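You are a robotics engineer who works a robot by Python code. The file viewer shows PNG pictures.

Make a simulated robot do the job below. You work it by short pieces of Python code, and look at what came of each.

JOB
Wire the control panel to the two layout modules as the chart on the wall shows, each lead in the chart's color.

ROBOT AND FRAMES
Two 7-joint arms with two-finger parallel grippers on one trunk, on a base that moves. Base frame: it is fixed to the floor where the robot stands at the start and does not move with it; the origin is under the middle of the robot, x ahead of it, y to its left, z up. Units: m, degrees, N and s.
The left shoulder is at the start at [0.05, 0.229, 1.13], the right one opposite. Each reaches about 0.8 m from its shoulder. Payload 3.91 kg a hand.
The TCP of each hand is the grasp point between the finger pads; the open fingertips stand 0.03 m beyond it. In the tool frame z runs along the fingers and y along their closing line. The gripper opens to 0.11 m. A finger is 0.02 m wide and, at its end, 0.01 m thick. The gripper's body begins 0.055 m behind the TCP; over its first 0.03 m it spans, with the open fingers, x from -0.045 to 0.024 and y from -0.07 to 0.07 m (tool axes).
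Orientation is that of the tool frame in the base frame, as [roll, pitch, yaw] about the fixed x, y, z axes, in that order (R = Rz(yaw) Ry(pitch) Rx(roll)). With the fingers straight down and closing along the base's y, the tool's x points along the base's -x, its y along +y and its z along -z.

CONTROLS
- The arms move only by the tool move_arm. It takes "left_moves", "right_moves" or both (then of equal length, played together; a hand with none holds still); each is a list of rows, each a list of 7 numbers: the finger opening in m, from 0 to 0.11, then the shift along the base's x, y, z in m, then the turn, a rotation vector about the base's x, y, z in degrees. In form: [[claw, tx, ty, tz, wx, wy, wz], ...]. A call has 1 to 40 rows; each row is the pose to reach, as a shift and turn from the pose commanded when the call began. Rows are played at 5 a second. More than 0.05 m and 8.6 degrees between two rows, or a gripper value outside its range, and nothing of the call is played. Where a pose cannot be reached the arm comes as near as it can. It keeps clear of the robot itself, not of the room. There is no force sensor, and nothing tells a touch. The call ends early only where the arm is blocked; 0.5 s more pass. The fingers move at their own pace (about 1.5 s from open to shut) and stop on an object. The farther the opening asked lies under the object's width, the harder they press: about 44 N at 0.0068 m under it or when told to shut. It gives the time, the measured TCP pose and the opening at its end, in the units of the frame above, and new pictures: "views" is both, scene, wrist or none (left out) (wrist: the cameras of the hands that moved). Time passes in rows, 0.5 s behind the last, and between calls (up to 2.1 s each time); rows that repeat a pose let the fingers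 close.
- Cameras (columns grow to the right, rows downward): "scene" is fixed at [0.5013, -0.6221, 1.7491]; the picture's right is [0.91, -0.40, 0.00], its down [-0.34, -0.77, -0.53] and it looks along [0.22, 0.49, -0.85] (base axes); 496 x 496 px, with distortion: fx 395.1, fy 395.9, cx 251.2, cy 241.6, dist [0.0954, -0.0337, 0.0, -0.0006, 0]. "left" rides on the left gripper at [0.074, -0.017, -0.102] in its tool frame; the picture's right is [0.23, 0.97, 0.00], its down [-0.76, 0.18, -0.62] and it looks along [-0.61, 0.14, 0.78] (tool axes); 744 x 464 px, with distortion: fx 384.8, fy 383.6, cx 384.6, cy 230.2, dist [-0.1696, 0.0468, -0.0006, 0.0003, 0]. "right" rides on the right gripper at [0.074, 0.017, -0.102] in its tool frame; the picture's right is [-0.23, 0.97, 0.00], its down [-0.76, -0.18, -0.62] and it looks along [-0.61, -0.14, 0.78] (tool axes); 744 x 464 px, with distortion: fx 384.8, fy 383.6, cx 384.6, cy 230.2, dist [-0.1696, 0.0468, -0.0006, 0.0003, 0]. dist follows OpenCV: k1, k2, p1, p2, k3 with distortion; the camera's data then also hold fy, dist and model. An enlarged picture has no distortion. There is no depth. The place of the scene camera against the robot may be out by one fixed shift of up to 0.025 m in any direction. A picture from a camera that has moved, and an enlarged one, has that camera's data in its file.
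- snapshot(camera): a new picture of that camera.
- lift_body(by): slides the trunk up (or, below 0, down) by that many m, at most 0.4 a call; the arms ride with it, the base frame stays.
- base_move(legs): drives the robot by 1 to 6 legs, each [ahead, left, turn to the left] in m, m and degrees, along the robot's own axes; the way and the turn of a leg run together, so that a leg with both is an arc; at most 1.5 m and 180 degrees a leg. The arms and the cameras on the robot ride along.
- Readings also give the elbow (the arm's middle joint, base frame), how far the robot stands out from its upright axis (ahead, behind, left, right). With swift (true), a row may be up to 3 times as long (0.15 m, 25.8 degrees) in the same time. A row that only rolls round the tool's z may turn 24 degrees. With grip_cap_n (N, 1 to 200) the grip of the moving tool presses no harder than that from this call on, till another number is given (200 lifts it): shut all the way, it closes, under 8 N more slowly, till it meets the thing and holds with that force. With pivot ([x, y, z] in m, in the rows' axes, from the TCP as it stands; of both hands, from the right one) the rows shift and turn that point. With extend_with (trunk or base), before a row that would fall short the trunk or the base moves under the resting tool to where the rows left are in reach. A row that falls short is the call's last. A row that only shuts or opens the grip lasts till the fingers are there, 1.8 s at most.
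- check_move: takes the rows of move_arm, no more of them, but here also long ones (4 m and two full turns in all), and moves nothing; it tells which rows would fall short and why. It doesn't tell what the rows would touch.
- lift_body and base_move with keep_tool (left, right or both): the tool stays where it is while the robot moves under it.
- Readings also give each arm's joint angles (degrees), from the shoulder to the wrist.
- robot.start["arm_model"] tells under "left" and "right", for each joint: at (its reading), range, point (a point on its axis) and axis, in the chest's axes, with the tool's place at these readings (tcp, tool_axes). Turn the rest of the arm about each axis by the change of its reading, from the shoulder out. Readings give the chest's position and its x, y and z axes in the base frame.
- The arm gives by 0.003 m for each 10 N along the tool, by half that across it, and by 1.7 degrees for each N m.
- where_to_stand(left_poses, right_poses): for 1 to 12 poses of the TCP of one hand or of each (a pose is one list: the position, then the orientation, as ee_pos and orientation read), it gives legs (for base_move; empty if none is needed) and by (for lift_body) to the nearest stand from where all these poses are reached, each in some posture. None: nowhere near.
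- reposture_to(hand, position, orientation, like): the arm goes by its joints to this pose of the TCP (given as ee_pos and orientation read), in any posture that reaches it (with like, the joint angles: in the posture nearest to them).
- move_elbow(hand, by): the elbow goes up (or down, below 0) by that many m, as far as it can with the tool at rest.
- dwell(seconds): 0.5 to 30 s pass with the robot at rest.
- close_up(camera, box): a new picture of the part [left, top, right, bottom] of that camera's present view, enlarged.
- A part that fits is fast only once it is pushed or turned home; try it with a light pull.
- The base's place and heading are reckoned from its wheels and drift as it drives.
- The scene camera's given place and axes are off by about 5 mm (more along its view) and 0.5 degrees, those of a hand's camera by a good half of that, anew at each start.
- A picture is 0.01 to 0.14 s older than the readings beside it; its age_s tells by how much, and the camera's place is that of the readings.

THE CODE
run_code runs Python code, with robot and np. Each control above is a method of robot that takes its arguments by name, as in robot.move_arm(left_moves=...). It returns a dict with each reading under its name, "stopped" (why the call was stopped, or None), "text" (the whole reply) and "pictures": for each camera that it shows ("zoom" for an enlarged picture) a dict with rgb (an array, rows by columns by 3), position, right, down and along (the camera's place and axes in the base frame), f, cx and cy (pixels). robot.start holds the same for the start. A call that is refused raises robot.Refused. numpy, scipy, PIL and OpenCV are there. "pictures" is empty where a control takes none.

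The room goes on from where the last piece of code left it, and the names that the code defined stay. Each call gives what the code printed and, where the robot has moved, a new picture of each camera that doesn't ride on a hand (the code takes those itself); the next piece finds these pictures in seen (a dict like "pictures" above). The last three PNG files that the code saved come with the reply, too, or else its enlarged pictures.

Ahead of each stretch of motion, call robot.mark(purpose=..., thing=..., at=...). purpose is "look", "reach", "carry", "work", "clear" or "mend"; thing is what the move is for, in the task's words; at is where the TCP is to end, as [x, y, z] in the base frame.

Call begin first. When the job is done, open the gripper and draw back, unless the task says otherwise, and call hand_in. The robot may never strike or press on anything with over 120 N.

Request:
begin()

```text
The code runs in /workdir/runs/start0.
time_s: 0.0
left_ee_pos: [0.5046, 0.1842, 1.1761]
left_orientation: [180.0, 0.0, -179.9]
left_finger_gap: 0.1099
left_joint angles: [120.1, 30.8, -94.3, 73.0, -68.1, 107.9, -135.2]
left_elbow: [0.2916, 0.3694, 1.2672]
right_ee_pos: [0.3258, -0.133, 1.1497]
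right_orientation: [179.9, 0.1, -180.0]
right_finger_gap: 0.1101
right_joint angles: [104.4, 36.7, -63.4, 115.4, -62.0, 115.2, -92.1]
right_elbow: [0.3023, -0.4014, 1.2008]
trunk travel left (down, up): [-0.35, 0.153]
robot x, y, heading: [0.0012, 0.0017, 0.2]
stands out: [0.552, 0.295, 0.436, 0.468]
chest position: [0.0004, 0.0, 1.1294]
chest axes: [[1.0, 0.0, 0.0], [0.0, 1.0, 0.0], [0.0, 0.0, 1.0]]
at 0 s; pictures: scene
```

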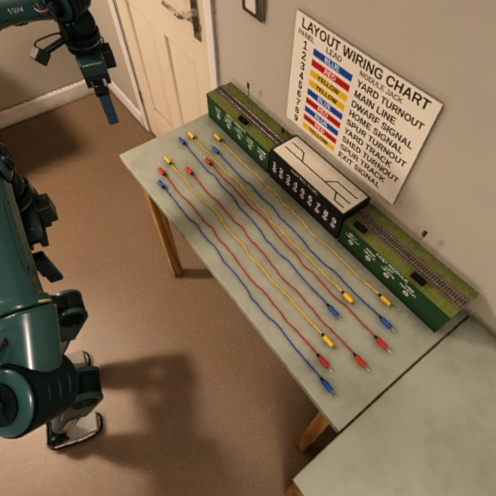

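```python
from PIL import Image
import cv2
print(robot.start.keys())
for k,v in robot.start.items():
    if k not in ('pictures',): print(k, v)
for k,v in robot.start['pictures'].items():
    print(k, {a:b for a,b in v.items() if a!='rgb'})
r=robot.close_up(camera='scene', box=[275,0,455,215])
Image.fromarray(r['pictures']['zoom']['rgb']).save('chart.png')
print(r['text'])
r=robot.close_up(camera='scene', box=[195,75,345,225])
Image.fromarray(r['pictures']['zoom']['rgb']).save('m1.png')
r=robot.close_up(camera='scene', box=[320,185,480,345])
Image.fromarray(r['pictures']['zoom']['rgb']).save('m2.png')
```

```text
dict_keys(['stopped', 'text', 'time_s', 'left_ee_pos', 'left_orientation', 'left_finger_gap', 'left_joint angles', 'left_elbow', 'right_ee_pos', 'right_orientation', 'right_finger_gap', 'right_joint angles', 'right_elbow', 'trunk travel left (down, up)', 'robot x, y, heading', 'stands out', 'chest position', 'chest axes', 'pictures', 'arm_model'])
stopped None
text time_s: 0.0
left_ee_pos: [0.5046, 0.1842, 1.1761]
left_orientation: [180.0, 0.0, -179.9]
left_finger_gap: 0.1099
left_joint angles: [120.1, 30.8, -94.3, 73.0, -68.1, 107.9, -135.2]
left_elbow: [0.2916, 0.3694, 1.2672]
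right_ee_pos: [0.3258, -0.133, 1.1497]
right_orientation: [179.9, 0.1, -180.0]
right_finger_gap: 0.1101
right_joint angles: [104.4, 36.7, -63.4, 115.4, -62.0, 115.2, -92.1]
right_elbow: [0.3023, -0.4014, 1.2008]
trunk travel left (down, up): [-0.35, 0.153]
robot x, y, heading: [0.0012, 0.0017, 0.2]
stands out: [0.552, 0.295, 0.436, 0.468]
chest position: [0.0004, 0.0, 1.1294]
chest axes: [[1.0, 0.0, 0.0], [0.0, 1.0, 0.0], [0.0, 0.0, 1.0]]
time_s 0.0
left_ee_pos [0.5046, 0.1842, 1.1761]
left_orientation [180.0, 0.0, -179.9]
left_finger_gap 0.1099
left_joint angles [120.1, 30.8, -94.3, 73.0, -68.1, 107.9, -135.2]
left_elbow [0.2916, 0.3694, 1.2672]
right_ee_pos [0.3258, -0.133, 1.1497]
right_orientation [179.9, 0.1, -180.0]
right_finger_gap 0.1101
right_joint angles [104.4, 36.7, -63.4, 115.4, -62.0, 115.2, -92.1]
right_elbow [0.3023, -0.4014, 1.2008]
trunk travel left (down, up) [-0.35, 0.153]
robot x, y, heading [0.0012, 0.0017, 0.2]
stands out [0.552, 0.295, 0.436, 0.468]
chest position [0.0004, 0.0, 1.1294]
chest axes [[1.0, 0.0, 0.0], [0.0, 1.0, 0.0], [0.0, 0.0, 1.0]]
arm_model {'left': {'at': [120.06, 30.81, -94.32, 73.02, -68.06, 107.9, -135.2], 'range': [[-66.0, 170.0], [-23.0, 147.0], [-147.0, 147.0], [2.0, 144.0], [-164.0, 164.0], [-115.0, 115.0], [-172.0, 172.0]], 'point': [[0.05, 0.1646, 0.0], [0.05, 0.229, 0.0], [0.1191, 0.2766, 0.04], [0.29, 0.3707, 0.1372], [0.3663, 0.3212, 0.1738], [0.5042, 0.1846, 0.2367], [0.5043, 0.1846, 0.1817]], 'axis': [[0.0, -1.0, 0.0], [-0.5009, 0.0, 0.8655], [-0.7434, -0.5122, -0.4302], [0.4661, 0.0647, -0.8824], [-0.6759, 0.6695, -0.3079], [0.7037, 0.7105, 0.0003], [-0.0006, 0.0002, 1.0]], 'slides': [False, False, False, False, False, False, False], 'tcp': [0.5044, 0.1846, 0.0467], 'tool_axes': [[-1.0, -0.0015, -0.0006], [-0.0015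, 1.0, -0.0002], [0.0006, -0.0002, -1.0]]}, 'right': {'at': [104.45, 36.69, -63.35, 115.4, -62.05, 115.16, -92.06], 'range': [[-66.0, 170.0], [-23.0, 147.0], [-147.0, 147.0], [2.0, 144.0], [-164.0, 164.0], [-115.0, 115.0], [-172.0, 172.0]], 'point': [[0.05, -0.1646, 0.0], [0.05, -0.229, 0.0], [0.1222, -0.2846, 0.0186], [0.2988, -0.3999, 0.0734], [0.3195, -0.3178, 0.1228], [0.3262, -0.1334, 0.2099], [0.3262, -0.1333, 0.1549]], 'axis': [[0.0, -1.0, 0.0], [0.2495, 0.0, -0.9684], [0.7766, -0.5974, 0.2001], [-0.4825, -0.3597, 0.7987], [0.033, 0.9037, 0.4269], [-0.9993, 0.0366, -0.0003], [0.0004, 0.0018, -1.0]], 'slides': [False, False, False, False, False, False, False], 'tcp': [0.3263, -0.1331, 0.0199], 'tool_axes': [[-1.0, 0.0006, -0.0004], [0.0006, 1.0, 0.0018], [0.0004, 0.0018, -1.0]]}}
scene {'position': array([ 0.5013, -0.6221,  1.7491]), 'right': array([ 0.9146, -0.4044,  0.    ]), 'down': array([-0.3424, -0.7743, -0.5321]), 'along': array([ 0.2152,  0.4867, -0.8467]), 'f': 395.1, 'cx': 251.2, 'cy': 241.6, 'fy': 395.9, 'dist': array([ 0.0954, -0.0337,  0.    , -0.0006,  0.    ]), 'model': 'radial', 'age_s': 0.04}
right {'position': array([ 0.2514, -0.1147,  1.2516]), 'right': array([0.2268, 0.9739, 0.0014]), 'down': array([ 0.7614, -0.1781,  0.6234]), 'along': array([ 0.6074, -0.1403, -0.7819]), 'f': 384.8, 'cx': 384.6, 'cy': 230.2, 'fy': 383.6, 'dist': array([-0.1696,  0.0468, -0.0006,  0.0003,  0.    ]), 'model': 'radial', 'age_s': 0.037}
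left {'position': array([0.4296, 0.1677, 1.2802]), 'right': array([-0.23  ,  0.9732,  0.0011]), 'down': array([0.7617, 0.1793, 0.6226]), 'along': array([ 0.6057,  0.144 , -0.7825]), 'f': 384.8, 'cx': 384.6, 'cy': 230.2, 'fy': 383.6, 'dist': array([-0.1696,  0.0468, -0.0006,  0.0003,  0.    ]), 'model': 'radial', 'age_s': 0.057}
2.38 times; it has an f, cx and cy of its own
at 0 s; pictures: chart.png, m1.png, m2.png
```

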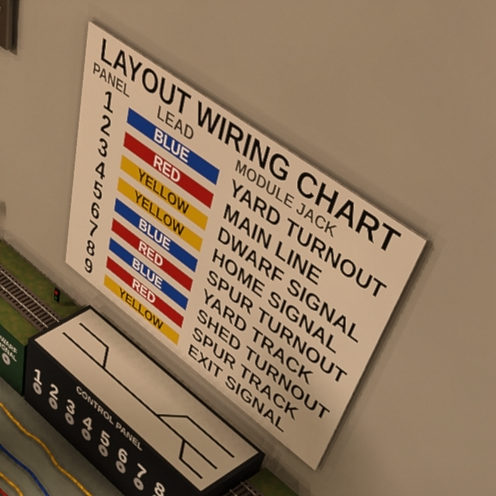

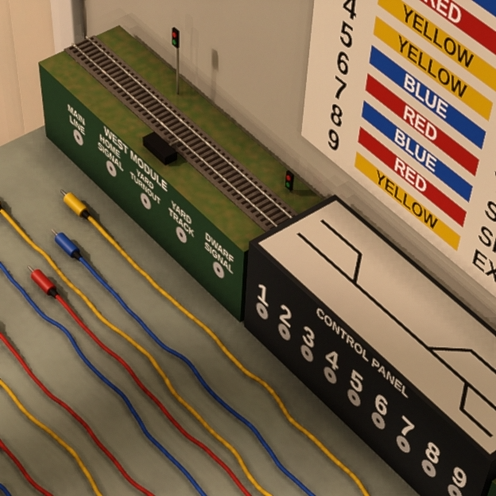

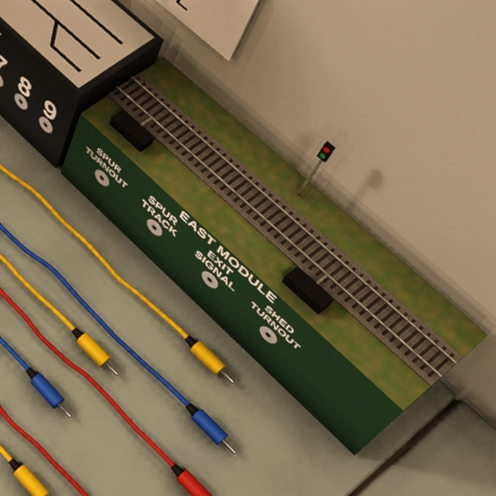

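```python
for c in ['left','right']:
    r=robot.snapshot(camera=c)
    Image.fromarray(r['pictures'][c]['rgb']).save(c+'.png')
r=robot.close_up(camera='scene', box=[110,110,410,410])
Image.fromarray(r['pictures']['zoom']['rgb']).resize((992,992),Image.LANCZOS).save('leads.png')
print({a:b for a,b in r['pictures']['zoom'].items() if a!='rgb'})
```

```text
{'position': array([ 0.5013, -0.6221,  1.7491]), 'right': array([ 0.9146, -0.4044,  0.    ]), 'down': array([-0.3424, -0.7743, -0.5321]), 'along': array([ 0.2152,  0.4867, -0.8467]), 'f': 661.8, 'cx': 233.5, 'cy': 218.2, 'age_s': 0.04}
at 0 s; pictures: left.png, right.png, leads.png
```

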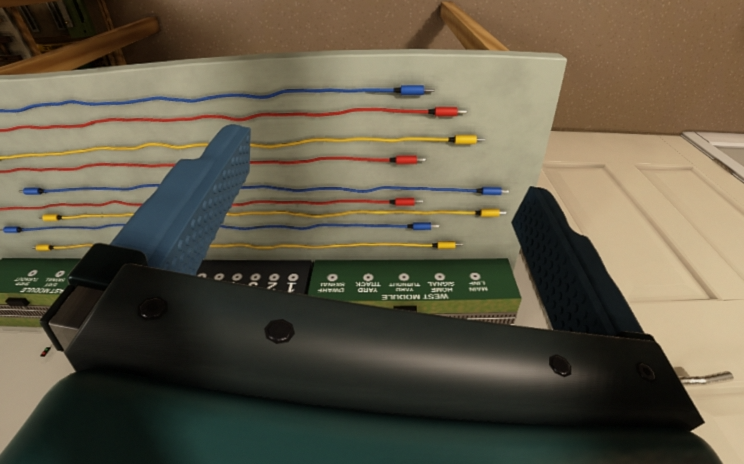

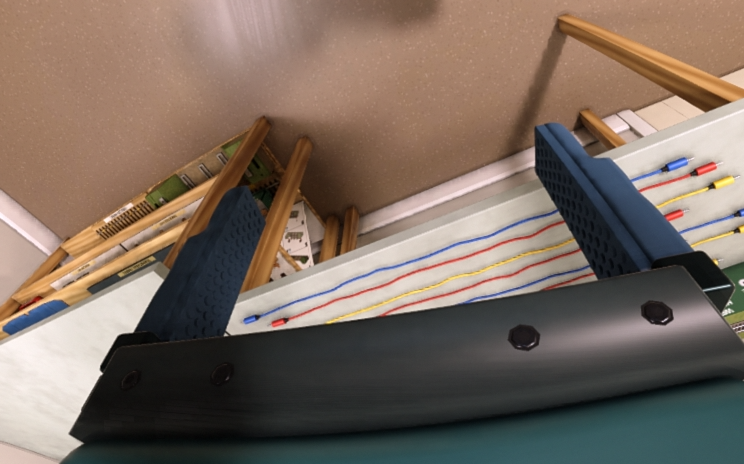

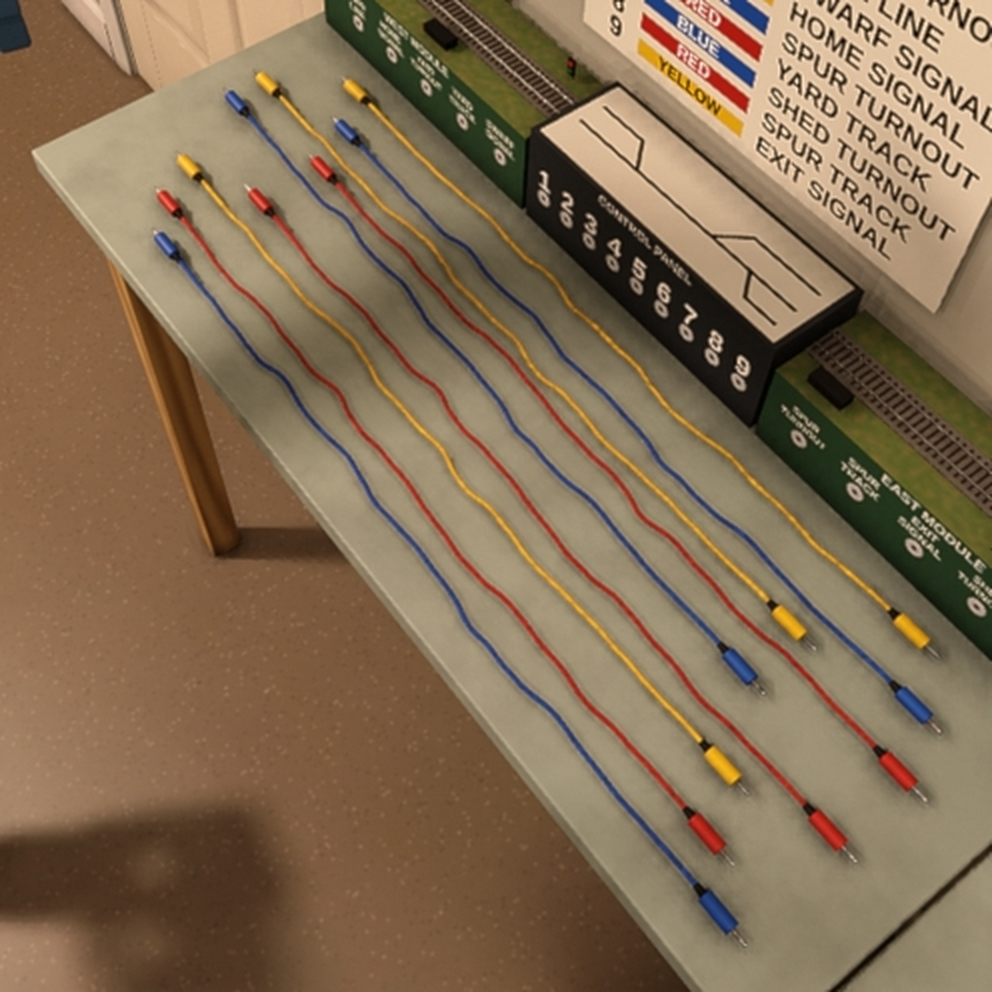

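```python
import numpy as np, cv2, json
from PIL import Image, ImageDraw
from scipy.spatial.transform import Rotation as Rot
from scipy.optimize import least_squares
def ray(pic,u,v):
    f=pic['f']; fy=pic.get('fy',f)
    if 'dist' in pic and pic['dist'] is not None:
        K=np.array([[f,0,pic['cx']],[0,fy,pic['cy']],[0,0,1.]])
        p=cv2.undistortPointsIter(np.array([[[u,v]]],float),K,np.array(pic['dist'],float),None,None,(cv2.TERM_CRITERIA_COUNT|cv2.TERM_CRITERIA_EPS,100,1e-9))[0,0]
    else: p=((u-pic['cx'])/f,(v-pic['cy'])/fy)
    d=p[0]*np.array(pic['right'])+p[1]*np.array(pic['down'])+np.array(pic['along'])
    return np.array(pic['position'],float), d/np.linalg.norm(d)
def proj(pic,P):
    P=np.atleast_2d(np.array(P,float))-pic['position']
    x=P@pic['right']; y=P@pic['down']; z=P@pic['along']
    x=x/z; y=y/z
    if 'dist' in pic and pic['dist'] is not None:
        k1,k2,p1,p2,k3=pic['dist']; r2=x*x+y*y; s=1+k1*r2+k2*r2*r2+k3*r2**3
        x,y=x*s+2*p1*x*y+p2*(r2+2*x*x), y*s+p1*(r2+2*y*y)+2*p2*x*y
    return np.c_[pic['f']*x+pic['cx'], pic.get('fy',pic['f'])*y+pic['cy']]
def tri(rays):
    A=np.zeros((3,3)); b=np.zeros(3)
    for o,d in rays:
        M=np.eye(3)-np.outer(d,d); A+=M; b+=M@o
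    P=np.linalg.solve(A,b)
    return P,[float(np.linalg.norm(np.cross(P-o,d))) for o,d in rays]
def hit(r,axis,val):
    o,d=r; return o+d*(val-o[axis])/d[axis]
def zoom(cam,box,name=None,scale=1):
    r=robot.close_up(camera=cam,box=[int(b) for b in box]); p=r['pictures']['zoom']
    if name:
        im=Image.fromarray(p['rgb'])
        if scale!=1: im=im.resize((int(im.width*scale),int(im.height*scale)),Image.LANCZOS)
        im.save(name+'.png')
    return p
np.set_printoptions(precision=4,suppress=True)
zl1=zoom('left',[300,160,540,310],'zl1')
zl2=zoom('left',[330,50,570,200],'zl2')
zl3=zoom('left',[0,160,310,350],'zl3')
for z in (zl1,zl2,zl3): print(z['rgb'].shape,z['f'],z['cx'],z['cy'])
```

```text
(462, 744, 3) 1140.3 260.6 215.7
(462, 744, 3) 1076.7 171.1 546.7
(462, 744, 3) 757.5 891.9 171.9
at 0 s; pictures: zl1.png, zl2.png, zl3.png
```

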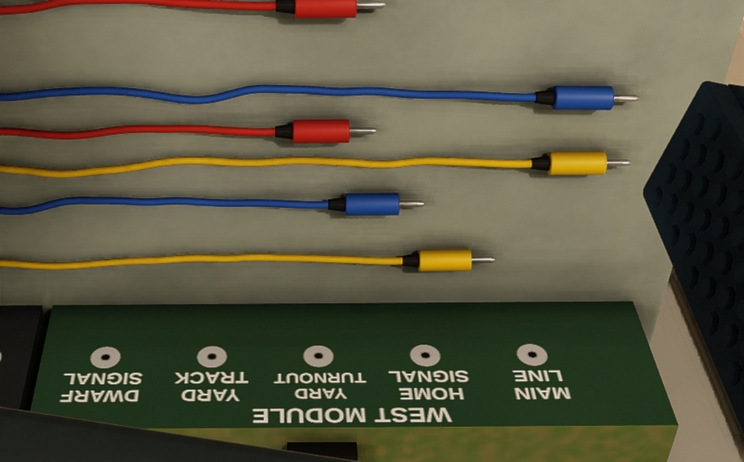

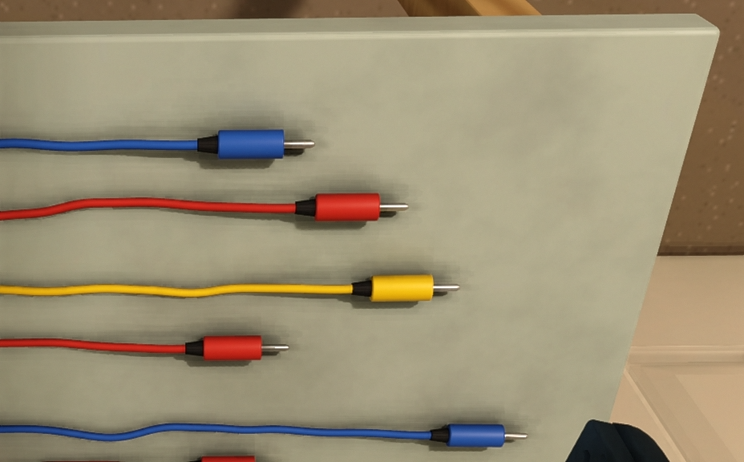

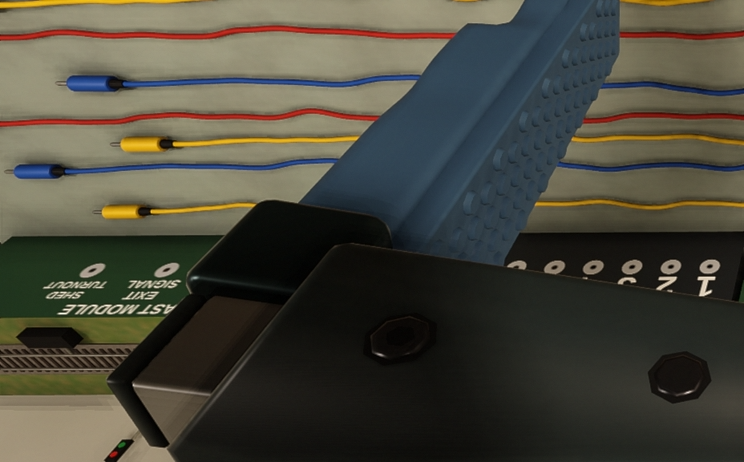

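```python
zs1=zoom('scene',[200,85,290,175],'zs1',2)
zs2=zoom('scene',[260,150,350,240],'zs2',2)
zs3=zoom('scene',[335,220,435,320],'zs3',2)
```

```text
at 0 s; pictures: zs1.png, zs2.png, zs3.png
```

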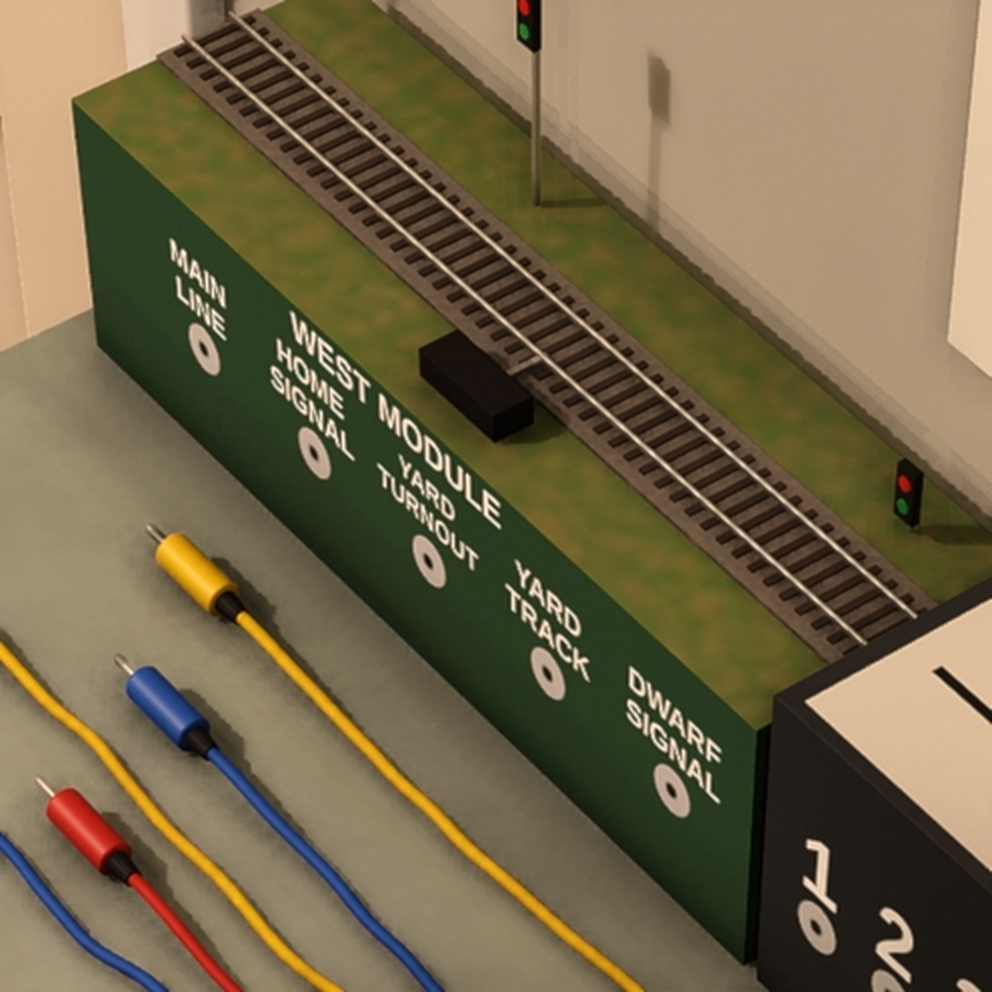

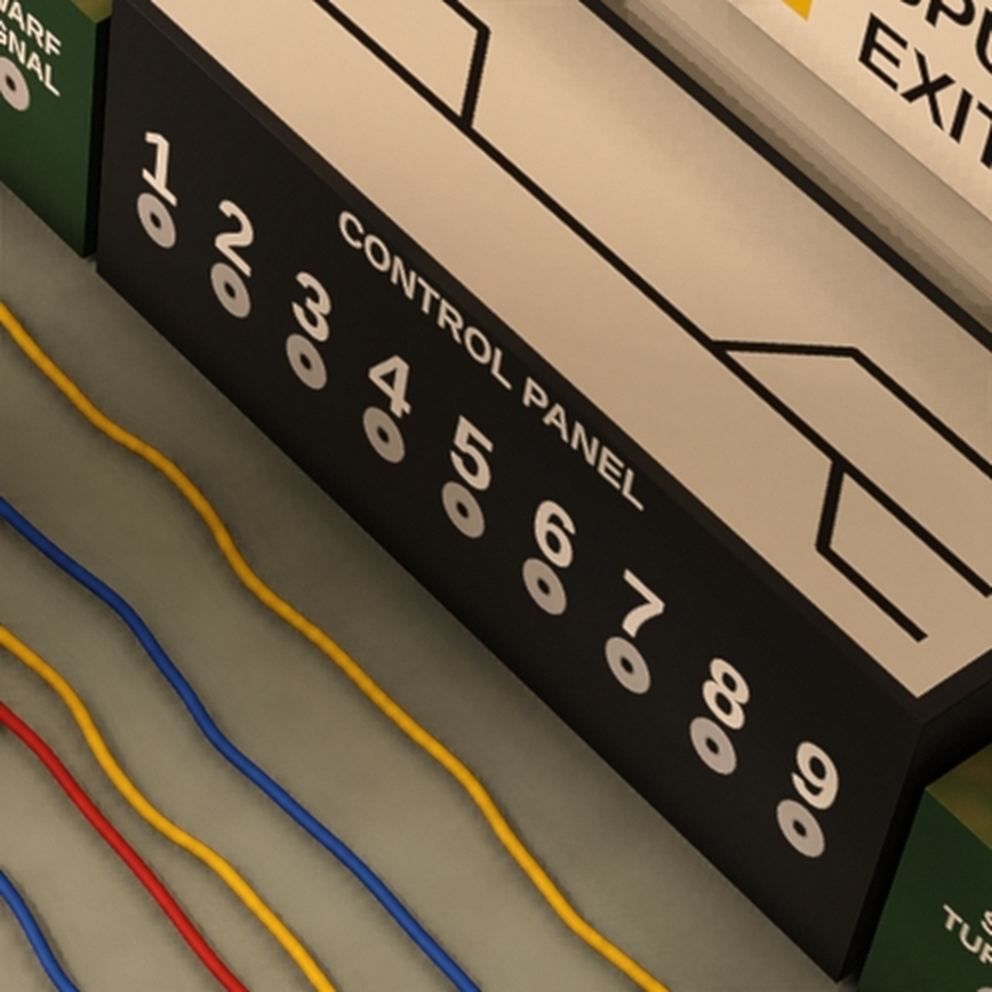

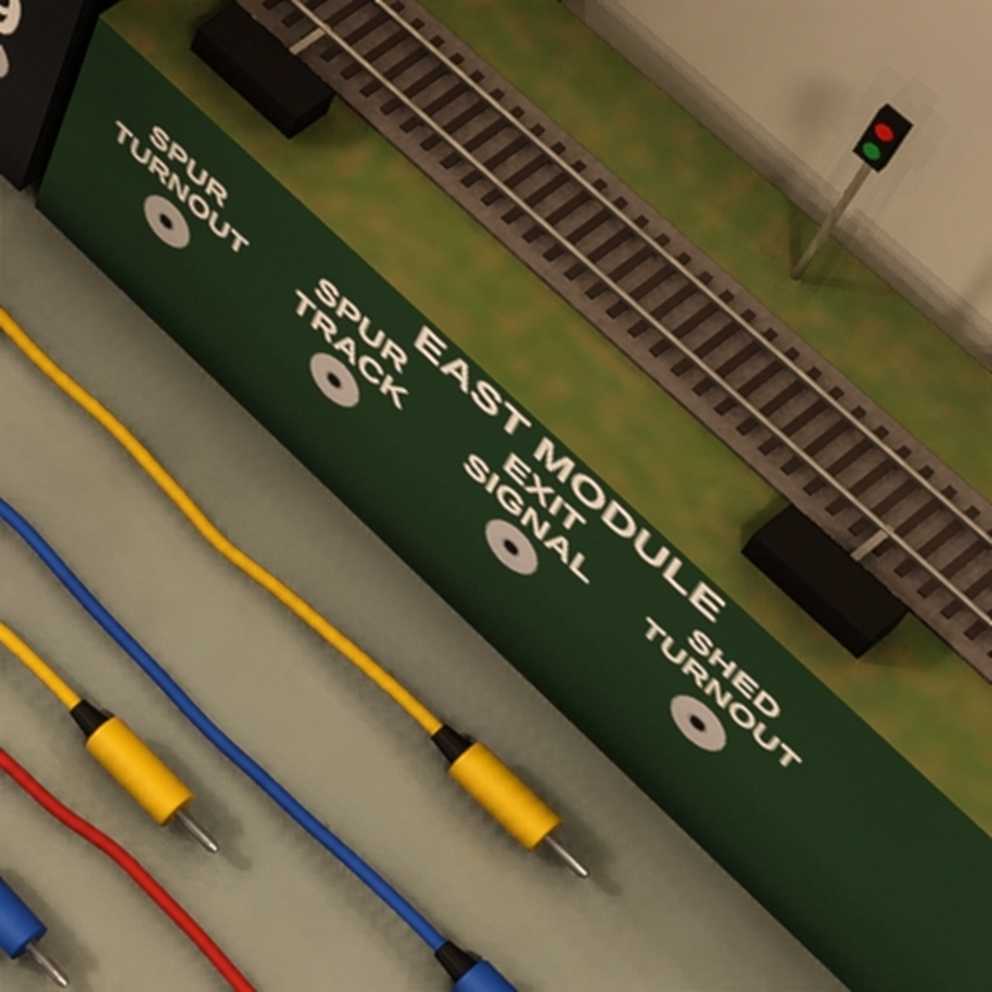

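```python
zs4=zoom('scene',[145,120,235,210],'zs4',2)
zs5=zoom('scene',[300,285,415,400],'zs5',2)
zs6=zoom('scene',[290,35,430,185],'zs6',2)
```

```text
at 0 s; pictures: zs4.png, zs5.png, zs6.png
```

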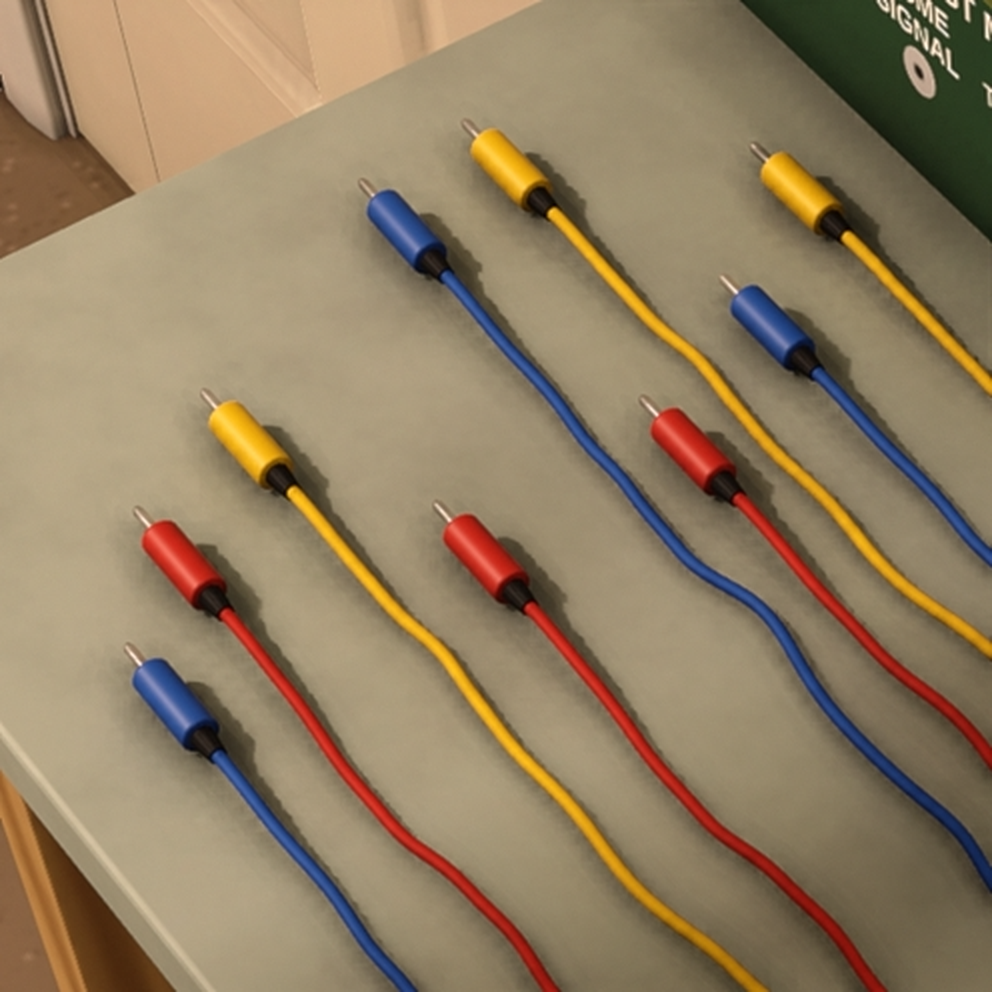

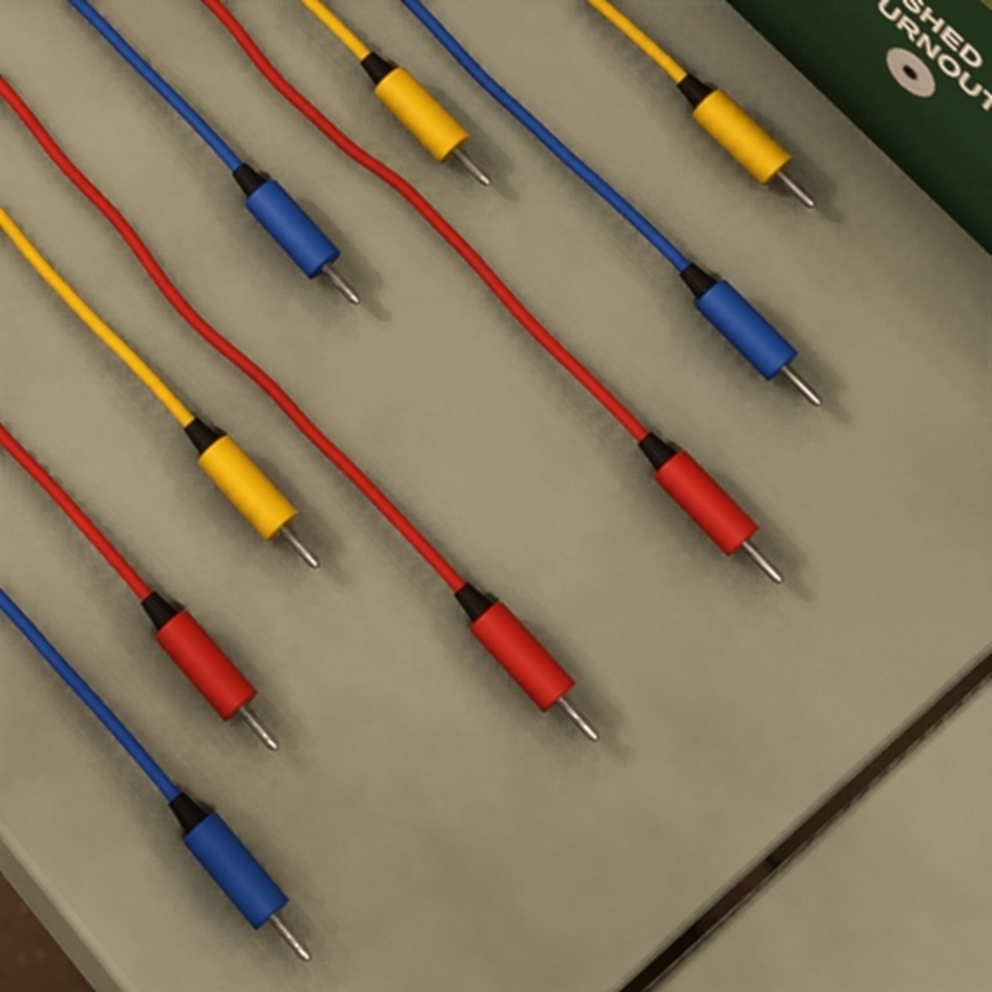

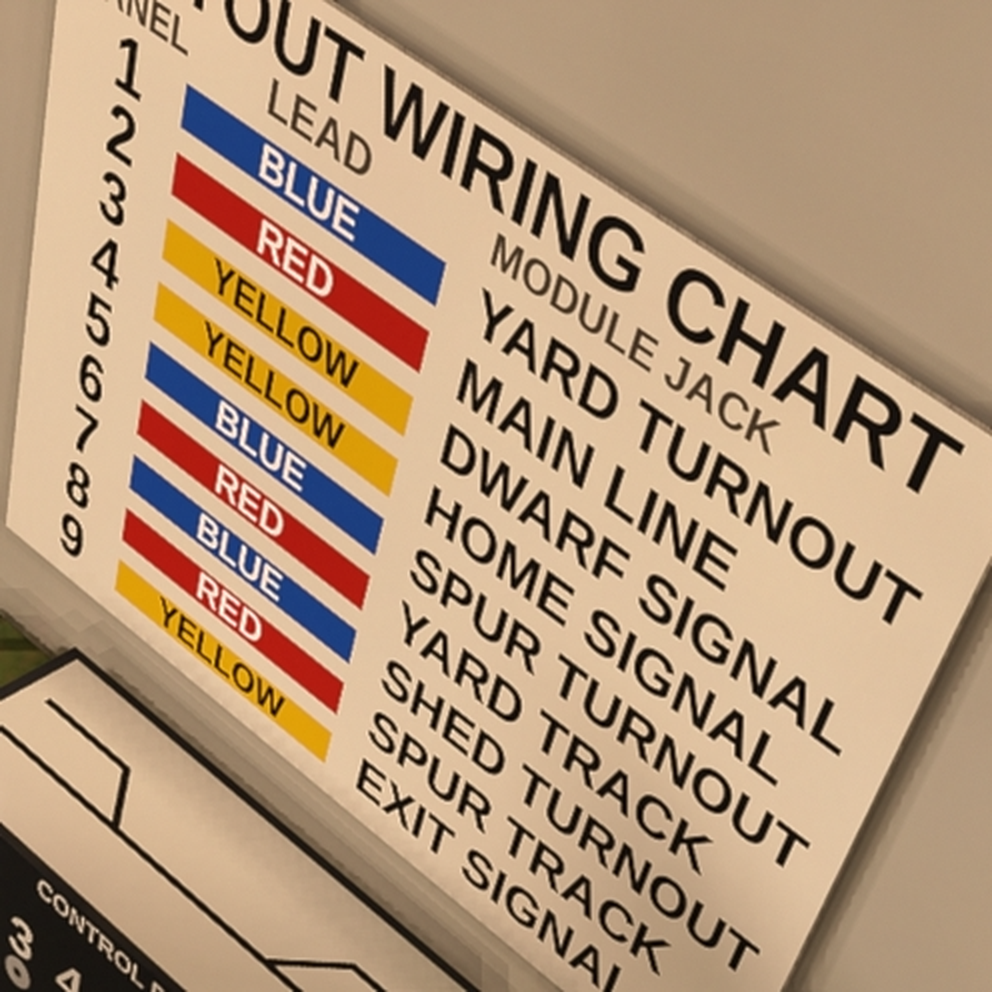

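```python
def S(z,u,v,s=2): return ray(z,(u+.5)/s-.5,(v+.5)/s-.5)
pairs={
'MAIN':(S(zs1,204,349),ray(zl1,531.5,354.5)),
'HOME':(S(zs1,314,453),ray(zl1,425,355)),
'YTURN':(S(zs1,429,560),ray(zl1,318,356)),
'YTRACK':(S(zs1,548,673),ray(zl1,212,356.5)),
'DWARF':(S(zs1,672,790),ray(zl1,105.5,357)),
'P1':(S(zs2,157,220),ray(zl3,709,266.5)),
'P2':(S(zs2,231,290),ray(zl3,671,267)),
'P3':(S(zs2,307,361),ray(zl3,632,267.5)),
'P4':(S(zs2,384,435),ray(zl3,593,268)),
'EXIT':(S(zs3,511,547),ray(zl3,167,270)),
'SHED':(S(zs3,698,723),ray(zl3,92,270.5)),
'tip9L':(S(zs4,754,143),ray(zl1,494,259)),
'tip8L':(S(zs4,723,276),ray(zl1,423,203)),
'tip7L':(S(zs4,465,121),ray(zl1,629,162)),
'tip6L':(S(zs4,643,397),ray(zl1,376,130)),
'tip5L':(S(zs4,362,180),ray(zl1,638,98)),
'tip4L':(S(zs4,437,502),ray(zl2,288,347)),
'tip3L':(S(zs4,204,390),ray(zl2,459,287)),
'tip2L':(S(zs4,137,508),ray(zl2,408,206)),
'tip1L':(S(zs4,128,644),ray(zl2,314,144)),
'tip9R':(S(zs5,814,206),ray(zl3,93,212)),
'tip8R':(S(zs5,819,404),ray(zl3,3,171)),
'tip7R':(S(zs5,488,183),ray(zl3,111,145)),
'tip5R':(S(zs5,358,302),ray(zl3,56,83)),
'Wtop':(S(zs1,74,103),ray(zl1,677,426)),
'Wbot':(S(zs1,97,346),ray(zl1,633,302)),
}
for k,v in pairs.items():
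    P,e=tri(v); print(k,P,np.round(e,4))
```

```text
MAIN [0.8406 0.4203 0.8234] [0.0046 0.0046]
HOME [0.8541 0.3619 0.8241] [0.0045 0.0045]
YTURN [0.8677 0.3034 0.8253] [0.0042 0.0042]
YTRACK [0.8814 0.2455 0.8256] [0.0043 0.0043]
DWARF [0.895  0.1875 0.8261] [0.0042 0.0042]
P1 [0.9102 0.122  0.8272] [0.0041 0.0041]
P2 [0.9182 0.0908 0.8269] [0.0044 0.0044]
P3 [0.9258 0.0589 0.8273] [0.0044 0.0044]
P4 [0.9332 0.0269 0.8277] [0.0046 0.0046]
EXIT [ 1.0187 -0.3242  0.8269] [0.0049 0.0049]
SHED [ 1.0337 -0.3861  0.8269] [0.005 0.005]
tip9L [0.8089 0.3932 0.7852] [0.0038 0.0038]
tip8L [0.7789 0.341  0.7863] [0.0035 0.0035]
tip7L [0.7293 0.4403 0.7837] [0.0034 0.0034]
tip6L [0.7388 0.3022 0.7868] [0.0031 0.0031]
tip5L [0.6912 0.4282 0.7833] [0.0031 0.0031]
tip4L [0.668  0.2852 0.7877] [0.0025 0.0025]
tip3L [0.6186 0.358  0.7857] [0.0022 0.0022]
tip2L [0.5861 0.3189 0.7866] [0.0018 0.0018]
tip1L [0.5684 0.2669 0.7889] [0.0017 0.0017]
tip9R [ 1.0031 -0.4014  0.79  ] [0.005 0.005]
tip8R [ 0.9684 -0.4534  0.7912] [0.0048 0.0048]
tip7R [ 0.9178 -0.3565  0.7916] [0.005 0.005]
tip5R [ 0.8628 -0.3736  0.792 ] [0.0046 0.0046]
Wtop [0.8262 0.4855 0.8742] [0.0055 0.0055]
Wbot [0.8261 0.4877 0.7777] [0.0052 0.0052]
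at 0 s; pictures: none, as the robot has not moved
```

```python
zg=zoom('scene',[10,0,150,140],'zg',2)
zb=zoom('scene',[0,140,200,470],'zb',2)
zt=zoom('scene',[260,296,460,496],'zt',2)
```

```text
at 0 s; pictures: zg.png, zb.png, zt.png
```

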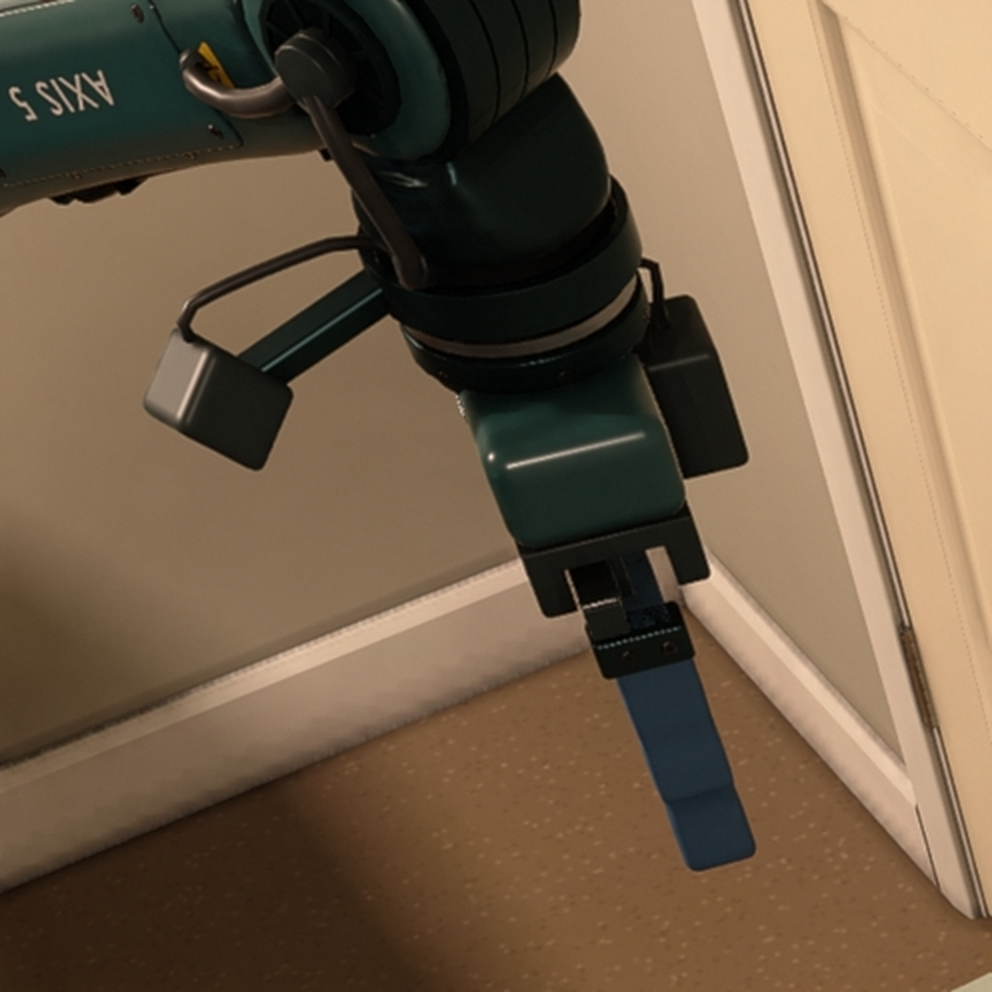

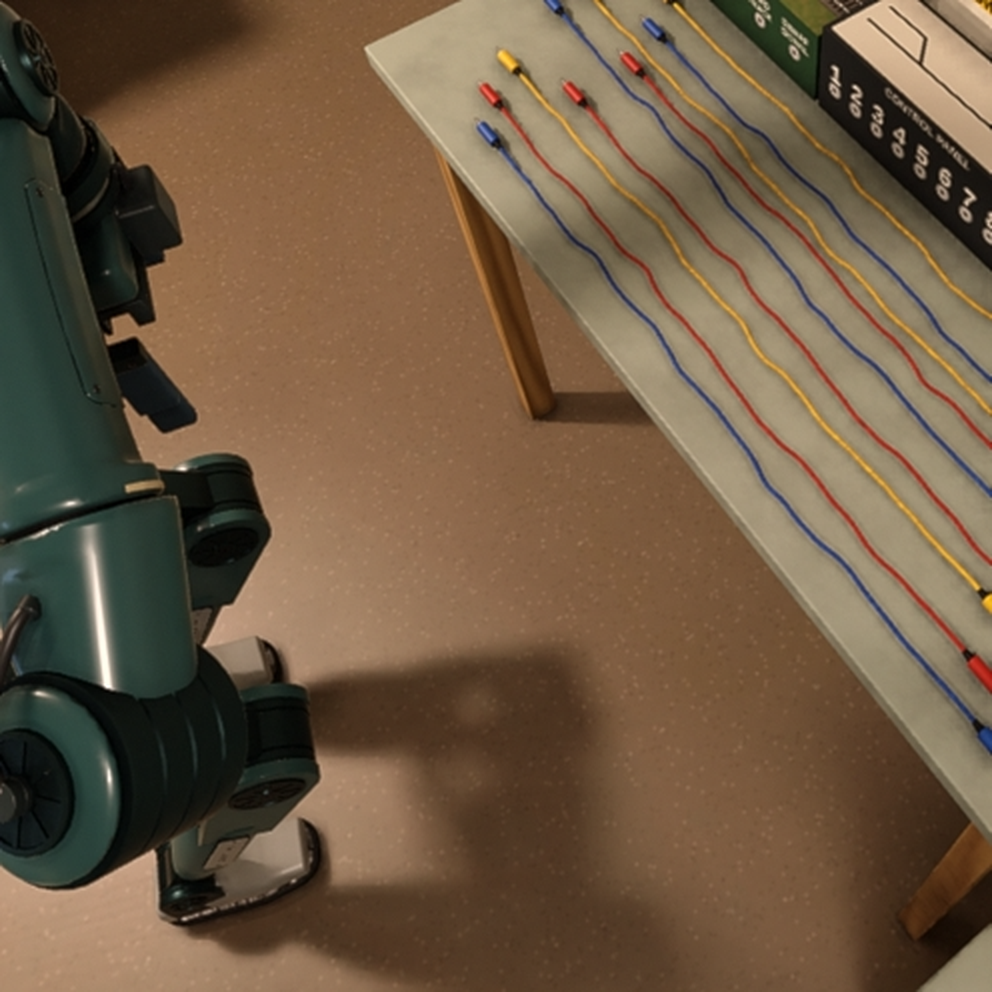

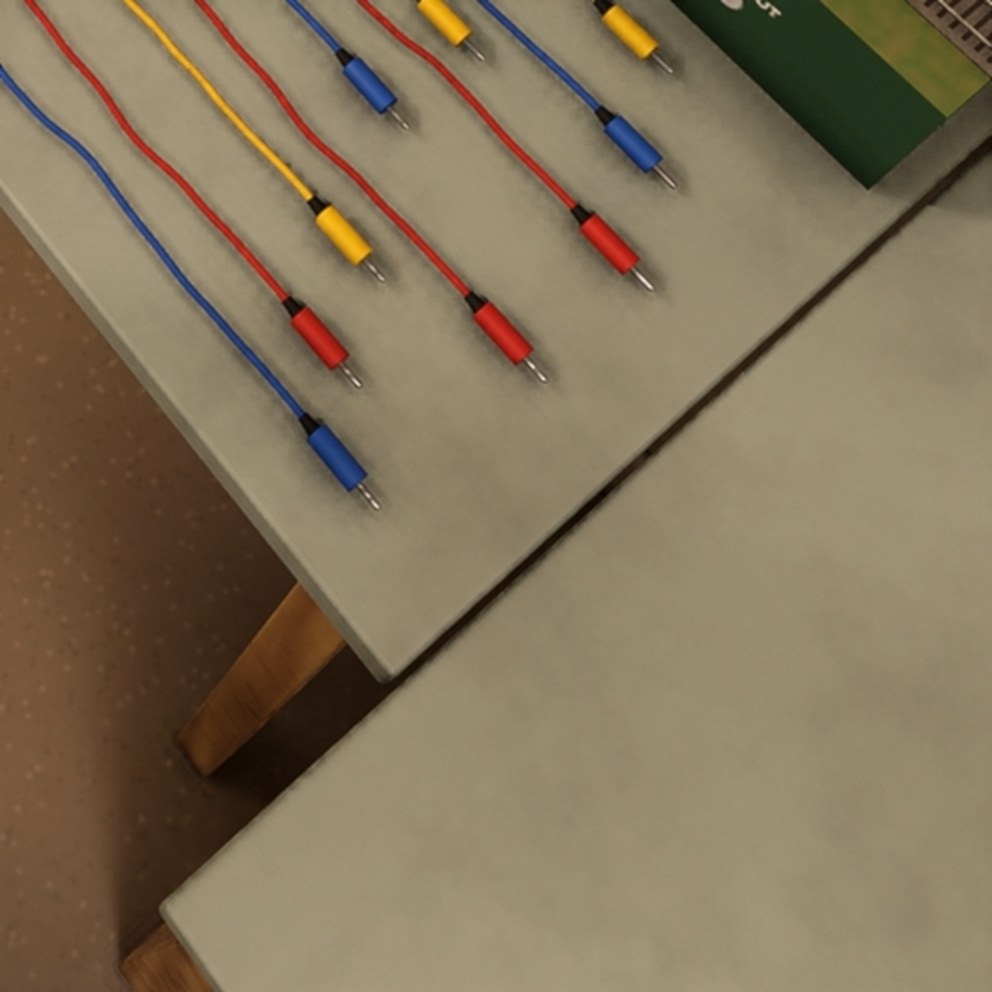

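```python
def campert(pic,p):
    q=dict(pic); R=Rot.from_rotvec(p[3:6]).as_matrix()
    q['position']=np.array(pic['position'])+p[:3]
    for k in ('right','down','along'): q[k]=R@np.array(pic[k])
    return q
def h(u,v,s=2): return ((u+.5)/s-.5,(v+.5)/s-.5)
obsS={'MAIN':(zs1,204,349),'HOME':(zs1,314,453),'YTURN':(zs1,429,560),'YTRACK':(zs1,548,673),'DWARF':(zs1,672,790),
'P1':(zs2,157,220),'P2':(zs2,231,290),'P3':(zs2,307,361),'P4':(zs2,384,435),'P5':(zs2,463,510),'P6':(zs2,544,587),'P7':(zs2,628,665),'P8':(zs2,713,746),'P9':(zs2,801,828),
'STURN':(zs3,167,221),'STRACK':(zs3,335,380),'EXIT':(zs3,511,547),'SHED':(zs3,698,723),
't9L':(zs4,754,143),'t8L':(zs4,723,276),'t7L':(zs4,465,121),'t6L':(zs4,643,397),'t5L':(zs4,362,180),'t4L':(zs4,437,502),'t3L':(zs4,204,390),'t2L':(zs4,137,508),'t1L':(zs4,128,644),
't9R':(zs5,814,206),'t8R':(zs5,819,404),'t7R':(zs5,488,183),'t6R':(zs5,781,581),'t5R':(zs5,358,302),'t4R':(zs5,597,739),'t3R':(zs5,317,567),'t2R':(zs5,276,748),'t1R':(zs5,309,960)}
obsL={'MAIN':(zl1,531.5,354.5),'HOME':(zl1,425,355),'YTURN':(zl1,318,356),'YTRACK':(zl1,212,356.5),'DWARF':(zl1,105.5,357),'P1':(zl3,709,266.5),'P2':(zl3,671,267),'P3':(zl3,632,267.5),'P4':(zl3,593,268),'EXIT':(zl3,167,270),'SHED':(zl3,92,270.5),
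't9L':(zl1,494,259),'t8L':(zl1,423,203),'t7L':(zl1,629,162),'t6L':(zl1,376,130),'t5L':(zl1,638,98),'t4L':(zl2,288,347),'t3L':(zl2,459,287),'t2L':(zl2,408,206),'t1L':(zl2,314,144),'t9R':(zl3,93,212),'t8R':(zl3,3,171),'t7R':(zl3,111,145),'t5R':(zl3,56,83)}
names=list(obsS); JN=[n for n in names if n[0]!='t']; TN=[n for n in names if n[0]=='t']
def Rz(a): return Rot.from_euler('z',a).as_matrix()
def unpack(x):
    ps,pl=x[:6],x[6:12]; a,uf,zj,zp=x[12:16]; P={}; i=16
    for n in JN: P[n]=np.array([uf,x[i],zj]); i+=1
    for n in TN: P[n]=np.array([x[i],x[i+1],zp]); i+=2
    return ps,pl,a,P
def res(x):
    ps,pl,a,P=unpack(x); R=Rz(a); r=[]
    for n,(z,u,v) in obsS.items(): r+=list((proj(campert(z,ps),R@P[n])[0]-h(u,v))/(0.4 if n[0]!='t' else 1))
    for n,(z,u,v) in obsL.items(): r+=list((proj(campert(z,pl),R@P[n])[0]-(u,v))/(0.5 if n[0]!='t' else 1.2))
    r+=list(ps[:3]/0.015)+list(ps[3:]/0.009)+list(pl[:3]/0.003)+list(pl[3:]/0.005)
    # fingertip of left hand (right finger, outer face centre) seen in zg
    r+=list((proj(campert(zg,ps),[0.5046,0.1842-0.055-0.009,1.1761-0.03])[0]-h(724,865))/4)
    return np.array(r)
a0=np.radians(13.3); x0=[0]*12+[a0,0.9146,0.826,0.787]
for n in JN: x0.append((Rz(-a0)@hit(S(*obsS[n]),2,0.826))[1])
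for n in TN: x0+=list((Rz(-a0)@hit(S(*obsS[n]),2,0.787))[:2])
sol=least_squares(res,np.array(x0,float),x_scale=0.001); ps,pl,a,P0=unpack(sol.x)
print(ps,pl,np.degrees(a),np.sqrt(np.mean(sol.fun**2)),sol.fun[-14:])
for n in names: print(n,P0[n])
def tf(z,u,v,axis,val,p=ps,s=2):
    o,d=ray(campert(z,p),*h(u,v,s)); return hit((Rz(-a)@o,Rz(-a)@d),axis,val)
uf=P0['P1'][0]
print('W top',tf(zs1,74,103,0,uf),tf(zs1,758,730,0,uf),'bot',tf(zs1,97,346,0,uf),tf(zs1,744,962,0,uf))
print('panel top',tf(zs1,775,697,0,uf),tf(zs2,921,722,0,uf),'bot',tf(zs2,98,272,0,uf),tf(zs2,836,980,0,uf))
print('E top',tf(zs3,103,18,0,uf),'bot',tf(zs3,38,205,0,uf),tf(zt,868,189,0,uf))
zt0=tf(zs1,97,346,0,uf)[2]
print('corners',tf(zb,368,48,2,zt0),tf(zt,392,678,2,zt0),tf(zt,163,908,2,zt0))
print('W back',tf(zs1,372,2,2,tf(zs1,74,103,0,uf)[2]))
print('foot',tf(zb,315,860,2,0.02),'knee',tf(zb,315,760,1,-0.1),'leg',tf(zb,540,417,2,0),tf(zt,200,772,2,0))
```

```text
[ 0.0015 -0.0066 -0.0007  0.0062 -0.0079  0.0084] [-0.0001 -0.0007 -0.0012 -0.0039 -0.002  -0.0029] 13.871453242012347 0.386214424659339 [ 0.0994 -0.4427 -0.0472  0.6888 -0.8751  0.9325 -0.0458 -0.2388 -0.3977
 -0.774  -0.4048 -0.5767  0.0841  0.3891]
MAIN [0.9115 0.2016 0.8338]
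HOME [0.9115 0.1428 0.8338]
YTURN [0.9115 0.0838 0.8338]
YTRACK [0.9115 0.0249 0.8338]
DWARF [ 0.9115 -0.0342  0.8338]
P1 [ 0.9115 -0.1006  0.8338]
P2 [ 0.9115 -0.133   0.8338]
P3 [ 0.9115 -0.1656  0.8338]
P4 [ 0.9115 -0.1983  0.8338]
P5 [ 0.9115 -0.2308  0.8338]
P6 [ 0.9115 -0.2634  0.8338]
P7 [ 0.9115 -0.296   0.8338]
P8 [ 0.9115 -0.3287  0.8338]
P9 [ 0.9115 -0.3613  0.8338]
STURN [ 0.9115 -0.4325  0.8338]
STRACK [ 0.9115 -0.4959  0.8338]
EXIT [ 0.9115 -0.5589  0.8338]
SHED [ 0.9115 -0.6224  0.8338]
t9L [0.8738 0.1821 0.7973]
t8L [0.8335 0.1396 0.7973]
t7L [0.8074 0.2447 0.7973]
t6L [0.786  0.112  0.7973]
t5L [0.7679 0.2416 0.7973]
t4L [0.7144 0.1126 0.7973]
t3L [0.6832 0.1928 0.7973]
t2L [0.6432 0.1634 0.7973]
t1L [0.6147 0.1187 0.7973]
t9R [ 0.8781 -0.6298  0.7973]
t8R [ 0.8328 -0.6723  0.7973]
t7R [ 0.8067 -0.5665  0.7973]
t6R [ 0.7859 -0.7004  0.7973]
t5R [ 0.7496 -0.5702  0.7973]
t4R [ 0.7135 -0.6997  0.7973]
t3R [ 0.6858 -0.6195  0.7973]
t2R [ 0.6424 -0.6488  0.7973]
t1R [ 0.6115 -0.694   0.7973]
W top [0.9115 0.266  0.8844] [ 0.9115 -0.0703  0.8859] bot [0.9115 0.2677 0.7904] [ 0.9115 -0.07    0.7928]
panel top [ 0.9115 -0.0765  0.903 ] [ 0.9115 -0.3846  0.9047] bot [ 0.9115 -0.077   0.7917] [ 0.9115 -0.3852  0.7922]
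E top [ 0.9115 -0.3928  0.8855] bot [ 0.9115 -0.3928  0.7929] [ 0.9115 -0.7301  0.7924]
corners [0.5737 0.2824 0.7904] [ 0.5691 -0.7478  0.7904] [ 0.4331 -0.7535  0.7904]
W back [1.0135 0.251  0.8844]
foot [ 0.0288 -0.1794  0.02  ] knee [ 0.0982 -0.1     0.1121] leg [0.6083 0.2113 0.    ] [ 0.5945 -0.7197  0.    ]
at 0 s; pictures: none, as the robot has not moved
```

```python
pL=robot.start['pictures']['left']
def tool_R(o): return Rot.from_euler('xyz',o,degrees=True).as_matrix()
RL=tool_R(robot.start['left_orientation']); pT=np.array(robot.start['left_ee_pos'])
def intool(u,v,ax,val,pic=pL):
    o,d=ray(pic,u,v); return hit((RL.T@(o-pT),RL.T@d),ax,val)
for uv in [(123,265),(660,338),(65,355),(704,425)]: print(uv,intool(*uv,0,0.024))
f1=zoom('left',[40,110,300,370],'f1',1.5)
f2=zoom('left',[480,170,744,440],'f2',1.5)
f3=zoom('right',[510,110,690,290],'f3',1.5)
print(f1['rgb'].shape,f2['rgb'].shape,f3['rgb'].shape)
```

```text
(123, 265) [ 0.024  -0.0499 -0.0608]
(660, 338) [ 0.024   0.0584 -0.0589]
(65, 355) [ 0.024  -0.0494 -0.0787]
(704, 425) [ 0.024   0.0561 -0.0789]
(462, 744, 3) (462, 744, 3) (462, 744, 3)
at 0 s; pictures: f1.png, f2.png, f3.png
```

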